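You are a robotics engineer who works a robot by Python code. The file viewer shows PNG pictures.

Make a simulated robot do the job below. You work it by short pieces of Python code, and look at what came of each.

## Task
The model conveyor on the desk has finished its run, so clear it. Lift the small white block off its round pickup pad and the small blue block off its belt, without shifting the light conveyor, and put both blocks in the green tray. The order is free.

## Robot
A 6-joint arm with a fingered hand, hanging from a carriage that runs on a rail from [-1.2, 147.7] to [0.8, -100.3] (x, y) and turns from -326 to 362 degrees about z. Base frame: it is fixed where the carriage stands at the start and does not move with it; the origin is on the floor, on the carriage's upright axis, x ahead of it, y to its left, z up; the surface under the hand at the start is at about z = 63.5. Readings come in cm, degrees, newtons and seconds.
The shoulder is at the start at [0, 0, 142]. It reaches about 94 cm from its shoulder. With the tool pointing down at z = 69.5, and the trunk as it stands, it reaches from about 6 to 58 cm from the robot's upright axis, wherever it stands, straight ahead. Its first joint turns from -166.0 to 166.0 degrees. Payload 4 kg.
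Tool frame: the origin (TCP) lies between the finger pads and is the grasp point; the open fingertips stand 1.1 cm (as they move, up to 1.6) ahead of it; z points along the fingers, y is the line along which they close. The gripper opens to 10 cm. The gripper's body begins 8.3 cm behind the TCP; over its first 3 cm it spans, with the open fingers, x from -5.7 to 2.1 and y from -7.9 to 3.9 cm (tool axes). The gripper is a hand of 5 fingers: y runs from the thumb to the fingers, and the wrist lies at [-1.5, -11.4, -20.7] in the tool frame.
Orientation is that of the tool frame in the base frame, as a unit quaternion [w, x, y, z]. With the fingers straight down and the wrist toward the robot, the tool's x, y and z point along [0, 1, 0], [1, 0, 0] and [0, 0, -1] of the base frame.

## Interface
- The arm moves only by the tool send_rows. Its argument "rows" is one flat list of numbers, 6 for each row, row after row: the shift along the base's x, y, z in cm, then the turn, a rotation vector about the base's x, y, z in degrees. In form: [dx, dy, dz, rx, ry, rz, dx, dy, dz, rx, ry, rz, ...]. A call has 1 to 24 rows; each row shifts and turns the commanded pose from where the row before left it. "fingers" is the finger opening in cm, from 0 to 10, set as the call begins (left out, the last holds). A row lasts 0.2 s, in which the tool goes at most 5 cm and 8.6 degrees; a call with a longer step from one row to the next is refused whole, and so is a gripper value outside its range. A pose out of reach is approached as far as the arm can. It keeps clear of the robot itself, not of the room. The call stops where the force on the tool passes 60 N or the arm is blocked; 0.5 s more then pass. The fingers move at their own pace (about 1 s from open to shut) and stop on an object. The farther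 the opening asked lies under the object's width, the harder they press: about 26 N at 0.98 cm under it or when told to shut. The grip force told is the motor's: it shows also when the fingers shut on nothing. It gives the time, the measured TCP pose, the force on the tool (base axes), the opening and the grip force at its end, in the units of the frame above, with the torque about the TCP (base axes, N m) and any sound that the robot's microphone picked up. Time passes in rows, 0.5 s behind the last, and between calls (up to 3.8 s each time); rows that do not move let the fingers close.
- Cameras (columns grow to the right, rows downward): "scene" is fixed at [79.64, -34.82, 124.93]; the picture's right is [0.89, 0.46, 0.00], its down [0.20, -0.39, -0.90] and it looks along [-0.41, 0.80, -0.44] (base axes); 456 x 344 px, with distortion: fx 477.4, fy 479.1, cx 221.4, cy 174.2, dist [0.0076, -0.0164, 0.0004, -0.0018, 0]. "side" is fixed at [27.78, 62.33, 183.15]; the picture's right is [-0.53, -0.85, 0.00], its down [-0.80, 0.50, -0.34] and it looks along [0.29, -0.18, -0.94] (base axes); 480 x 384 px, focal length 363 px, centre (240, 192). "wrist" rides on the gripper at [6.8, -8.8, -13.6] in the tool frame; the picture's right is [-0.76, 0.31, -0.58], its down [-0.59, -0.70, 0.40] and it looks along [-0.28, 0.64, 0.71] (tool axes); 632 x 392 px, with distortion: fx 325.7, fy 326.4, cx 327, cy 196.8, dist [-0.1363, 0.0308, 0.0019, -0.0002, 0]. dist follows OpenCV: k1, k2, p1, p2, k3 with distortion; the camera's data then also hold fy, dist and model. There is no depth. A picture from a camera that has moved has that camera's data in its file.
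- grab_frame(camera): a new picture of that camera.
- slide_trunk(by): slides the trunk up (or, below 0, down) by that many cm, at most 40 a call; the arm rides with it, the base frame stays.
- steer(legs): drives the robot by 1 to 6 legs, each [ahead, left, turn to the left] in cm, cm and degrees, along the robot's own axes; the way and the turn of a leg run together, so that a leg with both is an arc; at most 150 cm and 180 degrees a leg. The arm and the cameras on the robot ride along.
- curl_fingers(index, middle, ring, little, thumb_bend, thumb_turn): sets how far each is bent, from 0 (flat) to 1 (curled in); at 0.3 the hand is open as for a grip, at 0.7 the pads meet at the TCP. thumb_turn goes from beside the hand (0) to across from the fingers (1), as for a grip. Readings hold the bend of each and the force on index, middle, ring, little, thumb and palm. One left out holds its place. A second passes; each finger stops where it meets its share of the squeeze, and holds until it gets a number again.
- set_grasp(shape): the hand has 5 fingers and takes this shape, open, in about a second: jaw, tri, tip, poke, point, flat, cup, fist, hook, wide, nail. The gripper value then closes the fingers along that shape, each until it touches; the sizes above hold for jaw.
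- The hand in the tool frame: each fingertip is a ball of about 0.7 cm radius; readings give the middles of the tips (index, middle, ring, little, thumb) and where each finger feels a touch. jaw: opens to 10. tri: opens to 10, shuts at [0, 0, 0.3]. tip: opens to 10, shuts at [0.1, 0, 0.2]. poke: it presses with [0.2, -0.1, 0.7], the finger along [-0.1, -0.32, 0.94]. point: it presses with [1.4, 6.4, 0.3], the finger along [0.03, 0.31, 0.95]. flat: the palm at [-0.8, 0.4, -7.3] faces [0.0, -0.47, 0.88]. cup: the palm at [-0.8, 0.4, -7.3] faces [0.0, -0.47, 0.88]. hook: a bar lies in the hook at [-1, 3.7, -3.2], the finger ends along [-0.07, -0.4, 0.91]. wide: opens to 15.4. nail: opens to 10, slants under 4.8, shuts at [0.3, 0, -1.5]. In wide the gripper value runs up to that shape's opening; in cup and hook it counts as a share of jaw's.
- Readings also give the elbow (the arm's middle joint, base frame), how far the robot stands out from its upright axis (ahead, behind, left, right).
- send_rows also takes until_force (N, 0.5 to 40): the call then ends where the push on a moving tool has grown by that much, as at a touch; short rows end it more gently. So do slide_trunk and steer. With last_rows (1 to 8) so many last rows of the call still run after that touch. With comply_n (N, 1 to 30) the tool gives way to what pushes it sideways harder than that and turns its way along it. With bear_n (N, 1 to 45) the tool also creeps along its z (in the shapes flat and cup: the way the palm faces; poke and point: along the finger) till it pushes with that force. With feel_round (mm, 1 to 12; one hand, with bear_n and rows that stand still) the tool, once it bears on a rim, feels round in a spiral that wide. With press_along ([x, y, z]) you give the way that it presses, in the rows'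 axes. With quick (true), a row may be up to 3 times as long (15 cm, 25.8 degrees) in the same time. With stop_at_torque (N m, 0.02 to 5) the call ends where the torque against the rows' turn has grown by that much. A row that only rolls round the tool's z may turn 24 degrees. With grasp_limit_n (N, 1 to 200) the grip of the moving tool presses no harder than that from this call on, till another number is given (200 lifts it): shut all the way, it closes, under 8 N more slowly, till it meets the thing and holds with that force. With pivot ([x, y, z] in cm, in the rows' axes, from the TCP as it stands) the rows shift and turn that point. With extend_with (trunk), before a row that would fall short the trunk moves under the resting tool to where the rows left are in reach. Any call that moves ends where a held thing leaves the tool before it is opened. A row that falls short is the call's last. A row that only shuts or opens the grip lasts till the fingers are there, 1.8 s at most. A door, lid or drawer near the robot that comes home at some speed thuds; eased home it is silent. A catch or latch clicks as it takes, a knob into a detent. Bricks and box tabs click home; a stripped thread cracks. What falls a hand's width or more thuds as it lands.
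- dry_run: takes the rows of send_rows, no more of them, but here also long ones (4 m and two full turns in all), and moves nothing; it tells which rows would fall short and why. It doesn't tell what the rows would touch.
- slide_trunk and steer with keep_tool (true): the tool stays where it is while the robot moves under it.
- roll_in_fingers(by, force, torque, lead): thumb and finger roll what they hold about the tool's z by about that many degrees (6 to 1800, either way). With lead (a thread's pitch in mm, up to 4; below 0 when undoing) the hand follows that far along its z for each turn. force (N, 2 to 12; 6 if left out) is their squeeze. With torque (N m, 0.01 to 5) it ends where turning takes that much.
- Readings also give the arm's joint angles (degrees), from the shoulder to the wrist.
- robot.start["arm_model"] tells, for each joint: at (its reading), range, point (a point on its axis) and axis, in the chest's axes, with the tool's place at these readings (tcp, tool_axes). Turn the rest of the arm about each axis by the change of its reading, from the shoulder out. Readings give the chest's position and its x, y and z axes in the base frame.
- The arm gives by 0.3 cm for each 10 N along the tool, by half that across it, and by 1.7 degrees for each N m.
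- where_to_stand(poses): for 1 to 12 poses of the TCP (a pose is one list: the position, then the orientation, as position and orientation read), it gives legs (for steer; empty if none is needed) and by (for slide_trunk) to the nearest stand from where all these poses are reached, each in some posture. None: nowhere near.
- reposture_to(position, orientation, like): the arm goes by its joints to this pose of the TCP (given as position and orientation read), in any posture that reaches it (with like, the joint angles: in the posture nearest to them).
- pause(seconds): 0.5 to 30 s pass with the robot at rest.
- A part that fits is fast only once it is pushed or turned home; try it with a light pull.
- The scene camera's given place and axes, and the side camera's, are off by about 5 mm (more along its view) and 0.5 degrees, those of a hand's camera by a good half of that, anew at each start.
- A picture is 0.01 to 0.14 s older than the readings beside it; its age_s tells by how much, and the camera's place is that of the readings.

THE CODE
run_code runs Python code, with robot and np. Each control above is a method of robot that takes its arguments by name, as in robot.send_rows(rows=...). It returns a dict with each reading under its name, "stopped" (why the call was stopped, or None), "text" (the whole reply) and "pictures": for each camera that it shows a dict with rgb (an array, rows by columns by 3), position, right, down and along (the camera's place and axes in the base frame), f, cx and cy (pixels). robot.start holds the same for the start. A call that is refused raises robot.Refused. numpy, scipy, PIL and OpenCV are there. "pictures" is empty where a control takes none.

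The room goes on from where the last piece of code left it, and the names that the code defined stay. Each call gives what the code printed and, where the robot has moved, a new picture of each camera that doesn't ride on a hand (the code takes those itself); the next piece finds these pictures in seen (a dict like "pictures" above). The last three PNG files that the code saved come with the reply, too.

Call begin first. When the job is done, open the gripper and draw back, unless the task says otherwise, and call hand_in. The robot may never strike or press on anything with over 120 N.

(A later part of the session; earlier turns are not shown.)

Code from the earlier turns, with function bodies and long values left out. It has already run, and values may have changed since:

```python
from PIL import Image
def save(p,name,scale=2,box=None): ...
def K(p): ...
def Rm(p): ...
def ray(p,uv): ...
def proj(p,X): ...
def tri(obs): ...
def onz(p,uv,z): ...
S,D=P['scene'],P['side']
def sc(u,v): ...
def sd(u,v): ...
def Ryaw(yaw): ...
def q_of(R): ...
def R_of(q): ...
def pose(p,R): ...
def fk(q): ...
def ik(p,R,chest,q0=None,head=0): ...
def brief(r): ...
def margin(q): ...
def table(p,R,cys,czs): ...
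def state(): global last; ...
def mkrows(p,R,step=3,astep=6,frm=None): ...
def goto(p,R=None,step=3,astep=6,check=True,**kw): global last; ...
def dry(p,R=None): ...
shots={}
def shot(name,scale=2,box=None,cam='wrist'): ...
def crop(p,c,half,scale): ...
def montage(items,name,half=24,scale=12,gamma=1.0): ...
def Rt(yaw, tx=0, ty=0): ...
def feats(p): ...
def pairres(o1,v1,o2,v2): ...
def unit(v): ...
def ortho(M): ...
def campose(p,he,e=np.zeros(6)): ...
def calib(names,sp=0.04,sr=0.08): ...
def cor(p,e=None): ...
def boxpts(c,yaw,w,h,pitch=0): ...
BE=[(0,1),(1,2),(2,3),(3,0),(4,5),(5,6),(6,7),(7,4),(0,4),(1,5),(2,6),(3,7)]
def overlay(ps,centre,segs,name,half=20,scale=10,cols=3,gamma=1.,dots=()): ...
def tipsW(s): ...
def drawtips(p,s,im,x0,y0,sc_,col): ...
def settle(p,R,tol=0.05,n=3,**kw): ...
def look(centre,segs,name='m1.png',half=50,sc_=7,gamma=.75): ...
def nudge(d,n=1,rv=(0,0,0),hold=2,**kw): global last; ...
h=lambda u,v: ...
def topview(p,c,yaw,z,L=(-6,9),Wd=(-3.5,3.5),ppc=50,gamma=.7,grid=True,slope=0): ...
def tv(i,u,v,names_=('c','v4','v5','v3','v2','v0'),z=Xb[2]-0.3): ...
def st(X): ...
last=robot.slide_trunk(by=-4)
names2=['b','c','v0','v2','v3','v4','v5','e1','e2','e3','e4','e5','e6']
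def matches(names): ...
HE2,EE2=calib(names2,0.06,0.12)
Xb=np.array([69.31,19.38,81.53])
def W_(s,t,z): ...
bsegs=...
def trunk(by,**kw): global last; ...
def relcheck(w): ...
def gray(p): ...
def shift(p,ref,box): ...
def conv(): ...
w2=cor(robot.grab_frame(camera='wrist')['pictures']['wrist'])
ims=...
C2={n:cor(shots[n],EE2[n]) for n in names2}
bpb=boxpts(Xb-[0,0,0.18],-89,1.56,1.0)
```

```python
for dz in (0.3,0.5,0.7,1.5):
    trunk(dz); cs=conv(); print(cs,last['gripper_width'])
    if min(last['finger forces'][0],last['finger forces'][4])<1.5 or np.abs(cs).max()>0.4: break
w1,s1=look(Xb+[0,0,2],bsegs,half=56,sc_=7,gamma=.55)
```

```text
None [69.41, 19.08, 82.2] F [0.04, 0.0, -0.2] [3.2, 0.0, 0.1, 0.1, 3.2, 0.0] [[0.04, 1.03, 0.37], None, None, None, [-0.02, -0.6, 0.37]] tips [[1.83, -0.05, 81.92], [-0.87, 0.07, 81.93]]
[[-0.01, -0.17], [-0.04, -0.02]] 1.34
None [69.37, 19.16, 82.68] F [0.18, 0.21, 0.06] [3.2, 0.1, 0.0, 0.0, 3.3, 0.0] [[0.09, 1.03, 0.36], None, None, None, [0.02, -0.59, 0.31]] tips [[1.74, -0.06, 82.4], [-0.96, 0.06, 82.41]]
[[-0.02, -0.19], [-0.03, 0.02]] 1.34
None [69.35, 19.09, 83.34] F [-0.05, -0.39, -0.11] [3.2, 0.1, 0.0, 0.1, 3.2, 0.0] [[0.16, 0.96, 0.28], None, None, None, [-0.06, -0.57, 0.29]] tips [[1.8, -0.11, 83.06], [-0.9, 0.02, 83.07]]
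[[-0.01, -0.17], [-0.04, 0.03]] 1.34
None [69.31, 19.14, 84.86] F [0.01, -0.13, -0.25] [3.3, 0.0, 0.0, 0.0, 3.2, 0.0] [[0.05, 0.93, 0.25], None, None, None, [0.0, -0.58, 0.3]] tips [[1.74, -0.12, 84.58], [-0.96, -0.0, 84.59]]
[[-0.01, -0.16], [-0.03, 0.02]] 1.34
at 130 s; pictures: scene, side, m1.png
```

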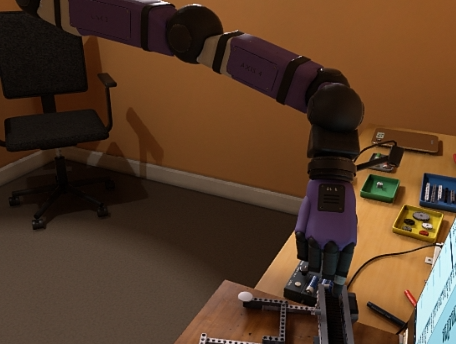

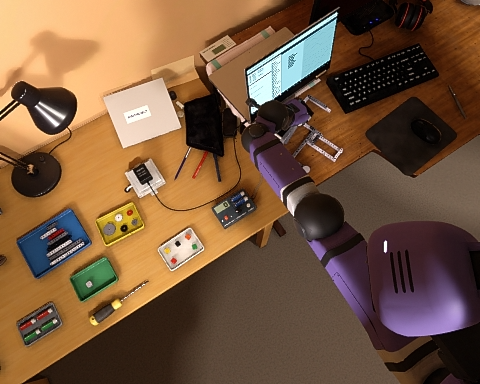

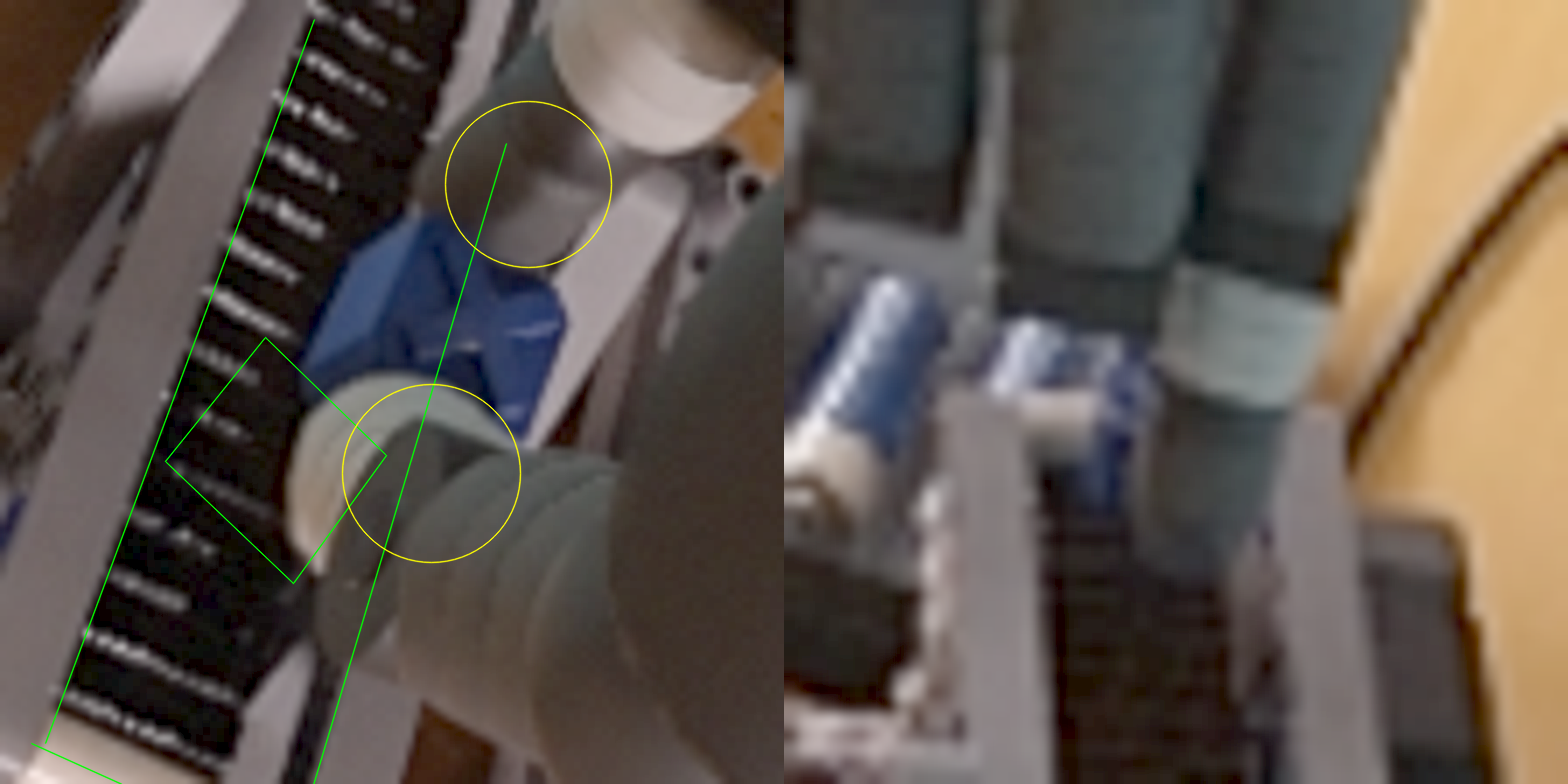

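```python
trunk(6)
last=robot.steer(legs=[[0,22,0]]); state(); brief(last)
ch=np.array(last['chest position'])
goto((65,ch[1]-5,ch[2]-44),Rt(-30,0,2),step=1.5,astep=3); brief(last)
goto((63.8,ch[1]+12,ch[2]-47),Ryaw(5),step=1.5,astep=3); brief(last)
last=robot.steer(legs=[[0,18,0]]); state(); brief(last)
trunk(-3)
u1=cor(shot('u1'))
```

```text
None [69.38, 19.08, 90.97] F [0.11, -0.17, -0.11] [3.2, 0.0, 0.0, 0.0, 3.3, 0.1] [[0.08, 1.03, 0.27], None, None, None, [-0.01, -0.62, 0.29]] tips [[1.82, -0.08, 90.69], [-0.88, 0.05, 90.7]]
{'stopped': None, 'position': [69.17, 40.76, 90.97], 'orientation': [-0.003, 0.992, 0.121, 0.025], 'ft_force': [-1.2, -0.4, -0.5], 'gripper_width': 1.34, 'gripper_force': 4.1, 'finger forces': [3.4, 0.1, 0.0, 0.0, 3.2, 0.1], 'joint angles': [3.2, 75.5, 0.0, 7.8, 61.3, -50.0, 14.4], 'chest position': [-0.53, 61.86, 124.11]} 
{'stopped': None, 'position': [64.85, 56.97, 80.06], 'orientation': [-0.009, 0.865, 0.502, 0.015], 'ft_force': [0.2, -0.1, -0.4], 'gripper_width': 1.34, 'gripper_force': 4.3, 'finger forces': [3.3, 0.1, 0.1, 0.0, 3.2, 0.0], 'joint angles': [-5.3, 35.1, 0.0, 71.1, 50.6, -65.2, -17.8], 'chest position': [-0.54, 61.87, 124.11]} 
{'stopped': None, 'position': [63.87, 73.85, 76.92], 'orientation': [0.001, 0.677, 0.736, 0.001], 'ft_force': [-1.1, 0.3, -0.4], 'gripper_width': 1.34, 'gripper_force': 4.1, 'finger forces': [3.2, 0.1, 0.0, 0.0, 3.2, 0.0], 'joint angles': [-11.7, 29.0, 0.0, 74.7, 10.5, -66.4, -4.1], 'chest position': [-0.54, 61.87, 124.11]} 
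{'stopped': None, 'position': [63.83, 91.44, 77.07], 'orientation': [0.001, 0.679, 0.734, 0.001], 'ft_force': [0.2, 0.2, 0.6], 'gripper_width': 1.34, 'gripper_force': 4.4, 'finger forces': [3.2, 0.1, 0.1, 0.1, 3.3, 0.1], 'joint angles': [-11.7, 29.0, 0.0, 74.7, 10.3, -66.4, -3.9], 'chest position': [-0.66, 79.79, 124.15]} 
None [63.89, 91.49, 73.94] F [0.05, -0.03, 0.3] [3.2, 0.1, 0.1, 0.0, 3.2, 0.0] [[0.03, 0.96, 0.36], None, None, None, [-0.06, -0.59, 0.33]] tips [[-69.63, 19.83, 73.65], [-70.26, 17.18, 73.69]]
at 145 s; pictures: scene, side, u1.png
```

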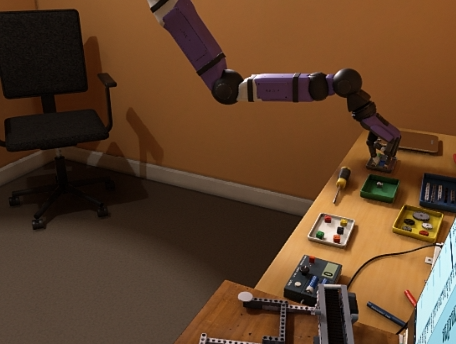

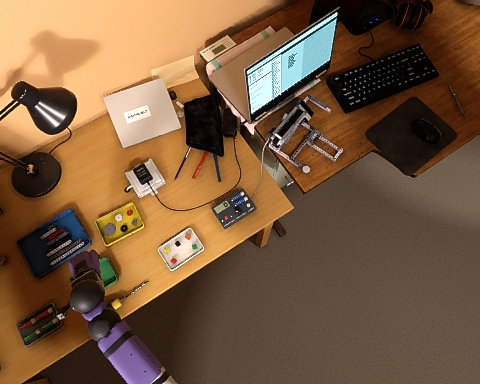

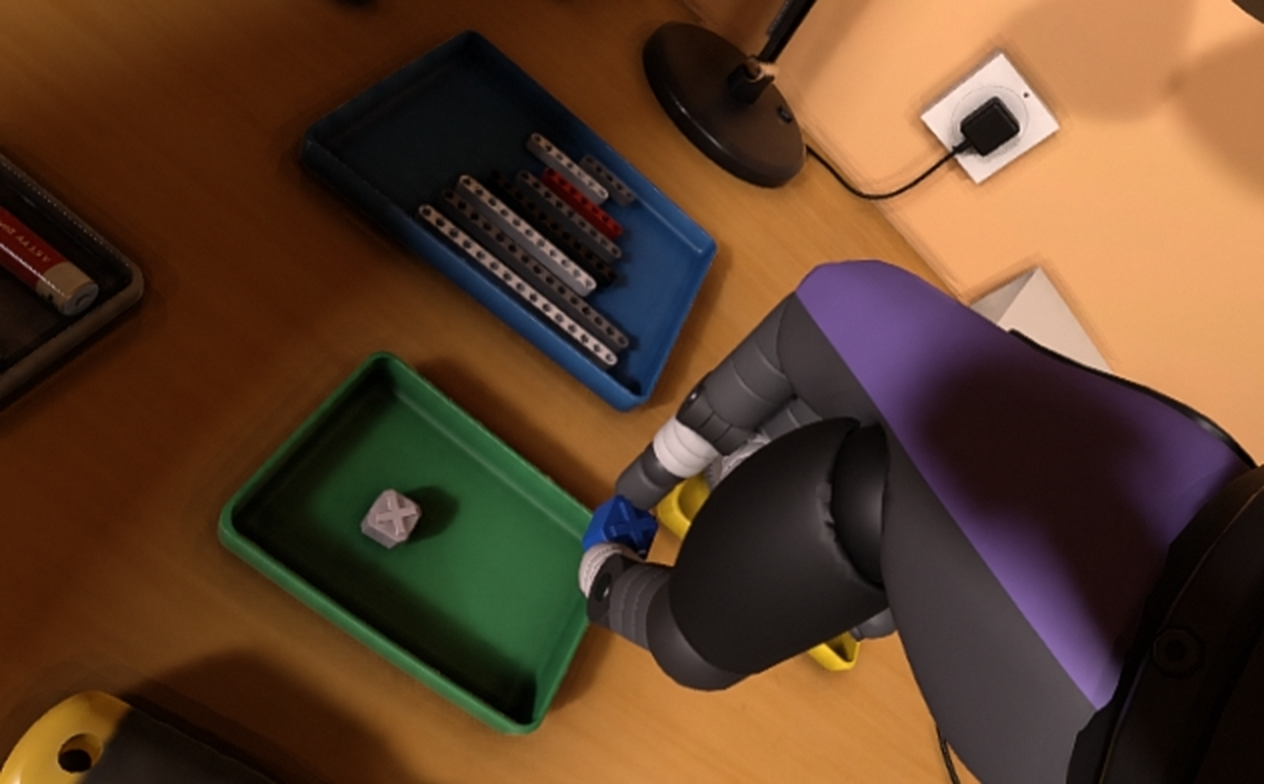

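```python
goto((63.85,92.8,68),Ryaw(5),step=1); state(); brief(last)
goto((63.85,92.8,65.8),Ryaw(5),step=0.4); state(); brief(last)
last=robot.send_rows(rows=[0,0,-0.06,0,0,0]*16,until_force=2); print(last['text'])
shot('u2');
```

```text
{'stopped': None, 'position': [63.6, 93.02, 68.02], 'orientation': [0.001, 0.675, 0.738, 0.0], 'ft_force': [0.4, 0.9, 0.3], 'gripper_width': 1.34, 'gripper_force': 3.9, 'finger forces': [3.1, 0.0, 0.1, 0.0, 3.2, 0.1], 'joint angles': [-12.7, 28.9, 0.0, 64.3, 8.0, -56.1, -0.7], 'chest position': [-0.57, 79.83, 121.4]} 
{'stopped': None, 'position': [63.79, 92.61, 65.83], 'orientation': [0.001, 0.675, 0.738, 0.0], 'ft_force': [-0.1, 0.9, 0.1], 'gripper_width': 1.34, 'gripper_force': 3.8, 'finger forces': [3.3, 0.0, 0.1, 0.1, 3.2, 0.0], 'joint angles': [-12.2, 29.5, 0.0, 59.4, 6.7, -51.8, 0.3], 'chest position': [-0.57, 79.83, 121.4]} 
time_s: 153.3
position: [63.92, 92.54, 65.14]
orientation: [0.001, 0.675, 0.738, 0.0]
ft_force: [-0.1, -0.5, 0.4]
torque: [0.02, -0.03, 0.02]
gripper_width: 1.34
gripper_force: 4.5
shape: tip
bend: [0.63, 0.98, 0.99, 1.0, 0.65, 1.0]
finger forces: [3.4, 0.0, 0.0, 0.1, 3.3, 0.1]
fingertips: [[0.07, 1.51, 0.29], [-0.9, -1.53, -4.42], [-2.33, -1.77, -4.97], [-3.17, -1.77, -5.8], [0.01, -1.29, 0.17]]
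touch: [[0.1, 1.05, 0.27], -, -, -, [-0.07, -0.6, 0.29]]
joint angles: [-12.2, 29.8, 0.0, 57.6, 6.4, -50.3, 0.5]
elbow: [20.53, 84.46, 91.27]
joints allow a turn about the tool's z of: [40.0, -40.0]
trunk travel left (down, up): [-32.6, 27.4]
robot x, y, heading: [-0.4, 79.73, -0.4]
stands out: [68.8, 9.4, 20.6, 9.4]
chest position: [-0.56, 79.83, 121.4]
chest axes: [[1.0, -0.0046, 0.0001], [0.0046, 1.0, 0.0], [-0.0001, 0.0, 1.0]]
stopped in row 15: the force on the tool changed by as much as was asked; the commanded pose now lies on the row's line, as far along as the tool got
at 153 s; pictures: scene, side, u2.png
```

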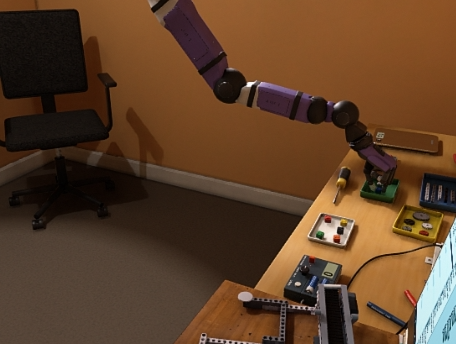

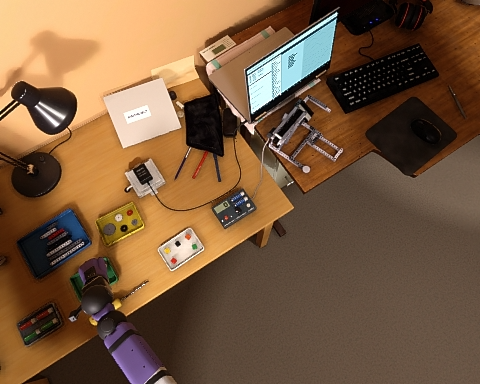

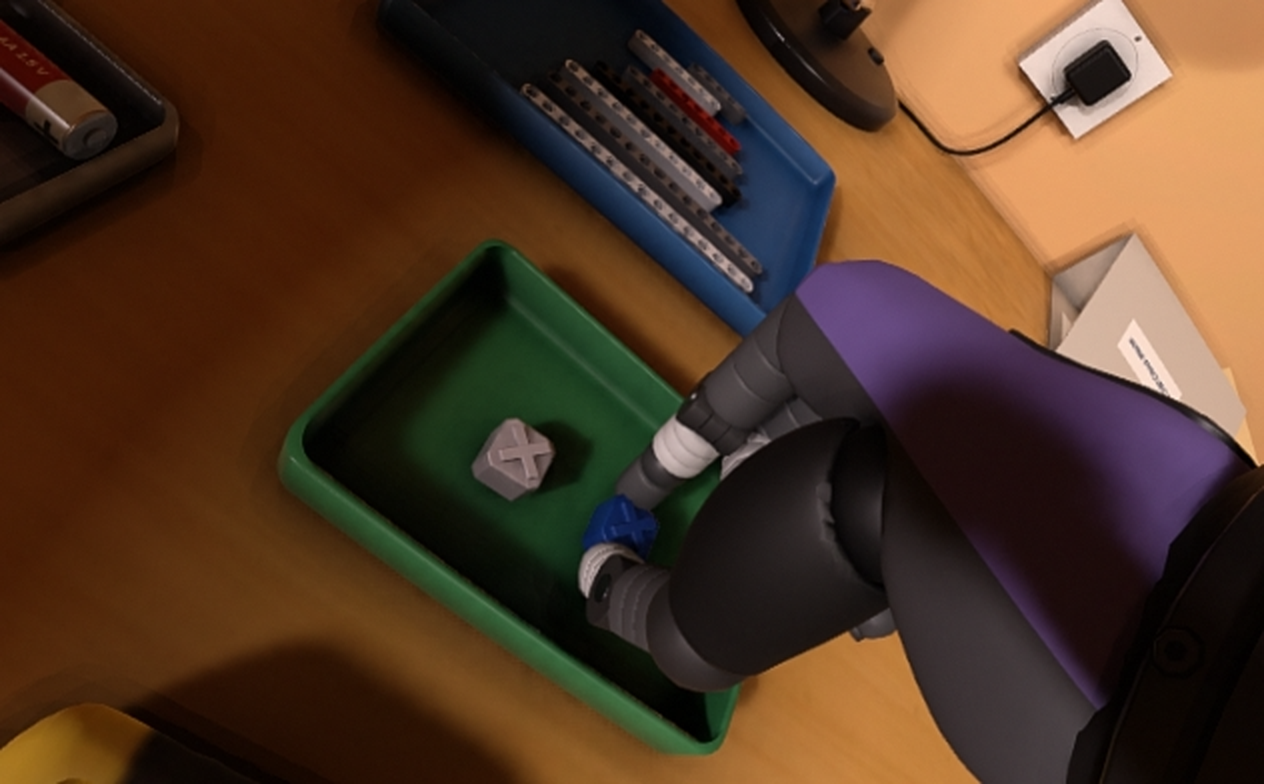

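```python
nudge((0,0,0.05),1,hold=1)
nudge((0,0,0),1,hold=4,fingers=2.5)
nudge((0,0,2),5)
nudge((0,0,8),5)
u3=cor(shot('u3'))
last=robot.slide_trunk(by=15)
goto((52,88,90),Ryaw(5),step=2,fingers=10); state(); brief(last)
sf=robot.grab_frame(camera='scene')['pictures']['scene']; df=robot.grab_frame(camera='side')['pictures']['side']
print('conveyor shift px',conv(),shift(sf,S,(318,320,358,343)),shift(df,D,(305,92,345,165)),shift(df,D,(270,132,300,152)))
print('tray shift px',shift(sf,S,(358,194,398,206)))
Image.fromarray(np.vstack([np.hstack([S['rgb'][110:,180:],sf['rgb'][110:,180:]])])).resize((276*2*3,234*3),Image.LANCZOS).save('m1.png')
Image.fromarray(np.hstack([D['rgb'][70:350,:360],df['rgb'][70:350,:360]])).resize((1440,560),Image.LANCZOS).save('m2.png')
```

```text
None [63.91, 92.62, 65.31] F [0.2, 0.3, -0.6] [3.2, 0.0, 0.0, 0.0, 3.3, 0.0] w 1.35 3.9 {'touch': [[0.07, 0.92, 0.25], None, None, None, [0.04, -0.66, 0.32]]}
None [63.93, 92.62, 65.33] F [-0.7, 1.2, 0.4] [0.0, 0.0, 0.0, 0.0, 0.0, 0.1] w 2.72 0.0 {}
None [63.95, 92.54, 67.24] F [0.3, 0.4, -0.3] [0.0, 0.0, 0.0, 0.0, 0.1, 0.0] w 2.72 0.1 {}
None [63.74, 92.57, 75.18] F [-0.4, 0.6, 0.3] [0.0, 0.1, 0.0, 0.1, 0.0, 0.0] w 2.72 0.0 {}
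{'stopped': None, 'position': [51.96, 88.02, 89.87], 'orientation': [0.001, 0.675, 0.738, 0.0], 'ft_force': [-0.2, -0.1, -0.3], 'gripper_width': 9.9, 'gripper_force': 0.0, 'finger forces': [0.0, 0.0, 0.0, 0.0, 0.0, 0.0], 'joint angles': [-11.1, 10.7, 0.0, 104.0, 15.8, -77.3, -10.8], 'chest position': [-0.69, 79.77, 136.2]} 
conveyor shift px [[-0.01, -0.04], [-0.07, -0.66]] [-0.07, -0.33] [0.07, -0.3] [0.2, -0.29]
tray shift px [0.18, -0.04]
at 164 s; pictures: scene, side, u3.png, m1.png, m2.png
```

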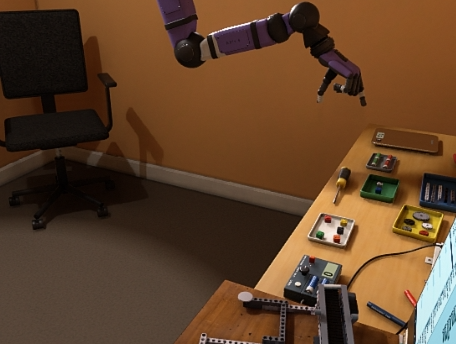

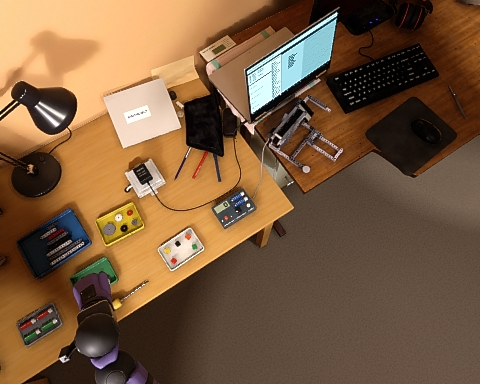

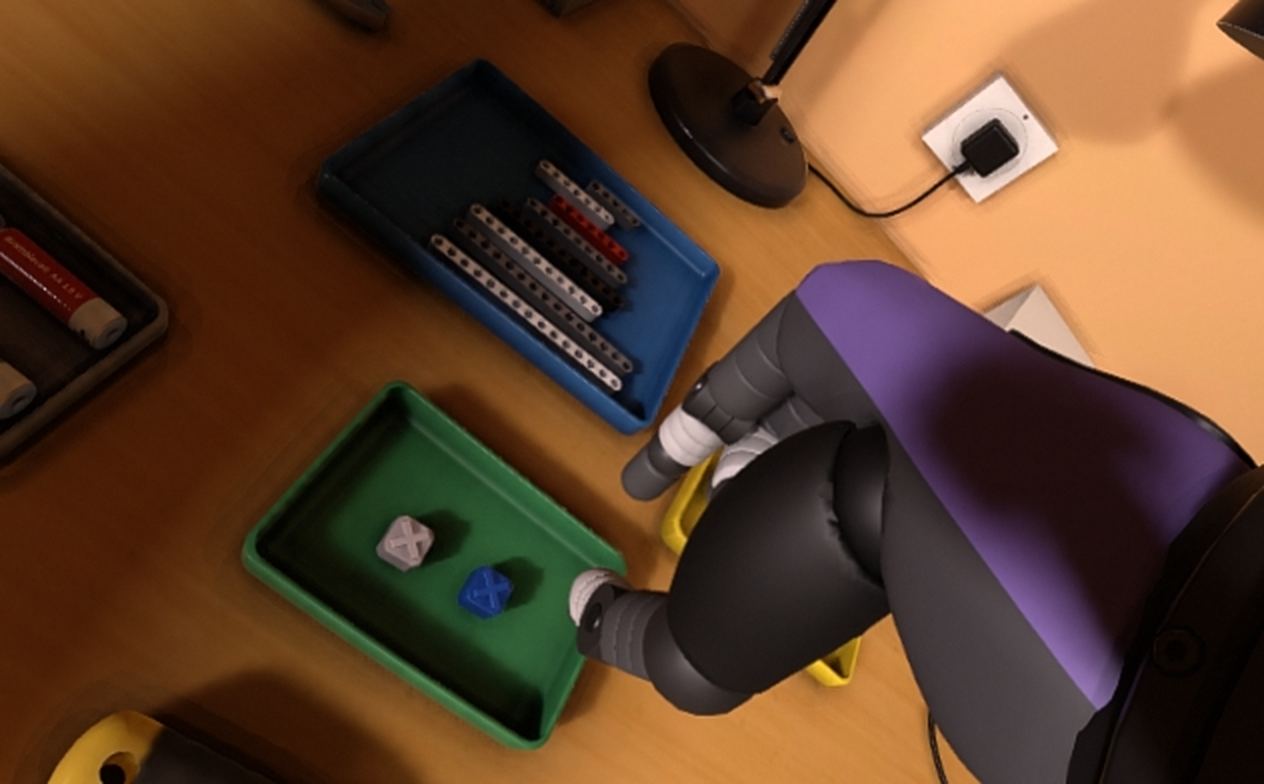

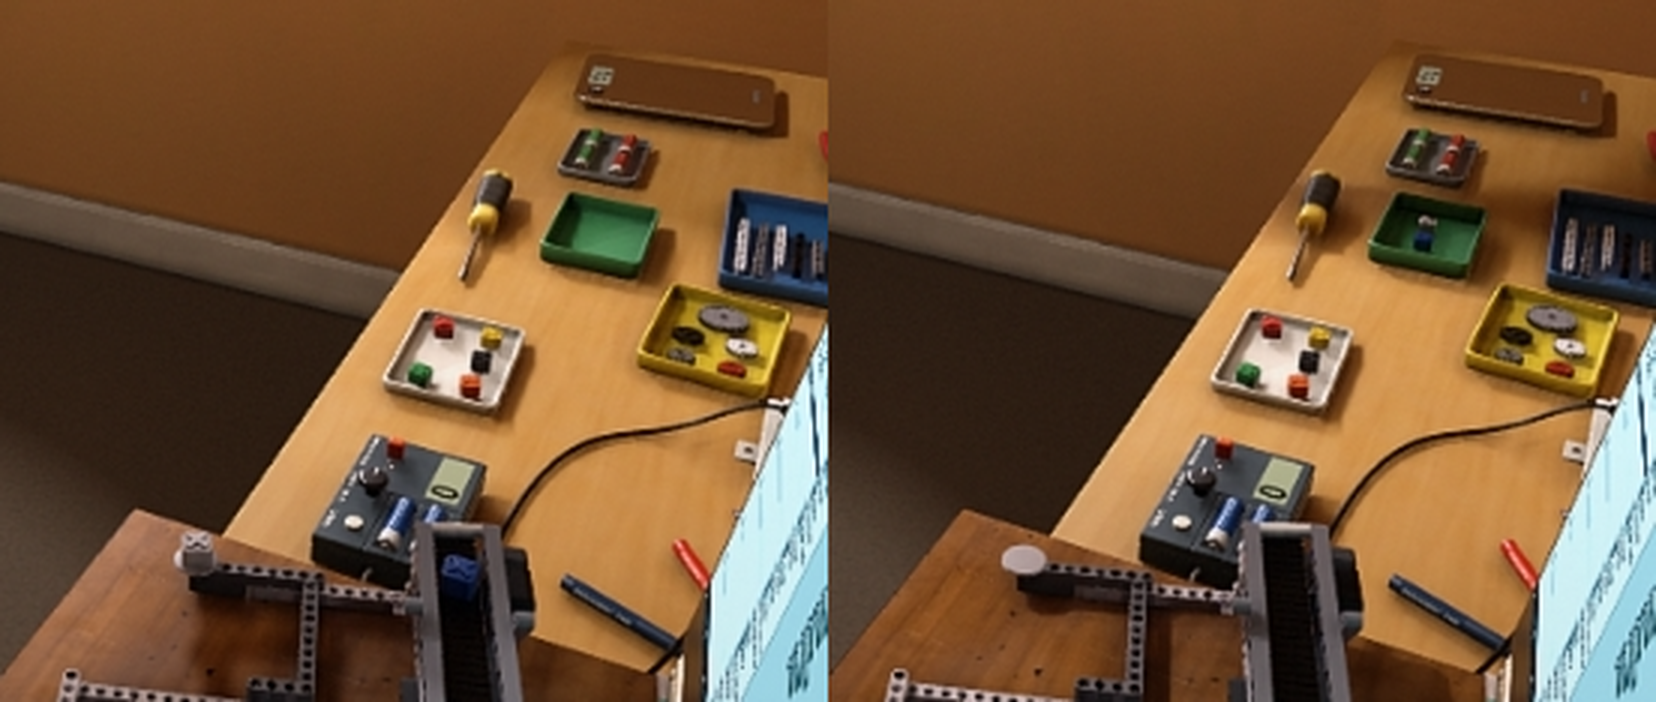

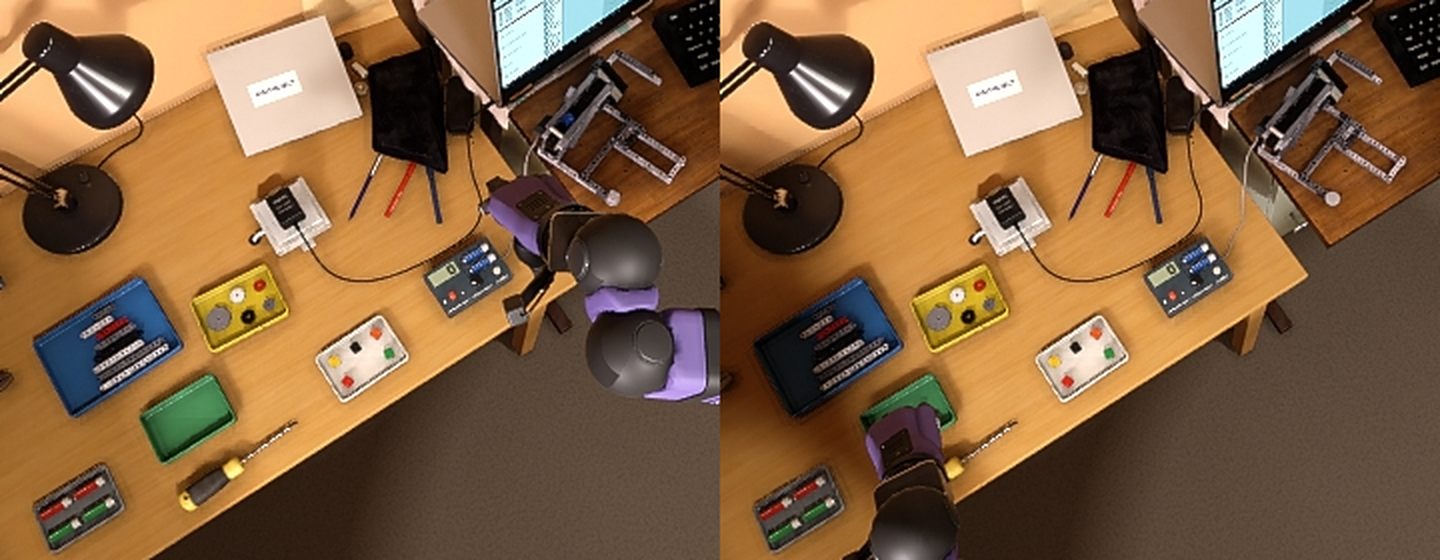

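Request:
hand_in()

```text
Handed in.
```

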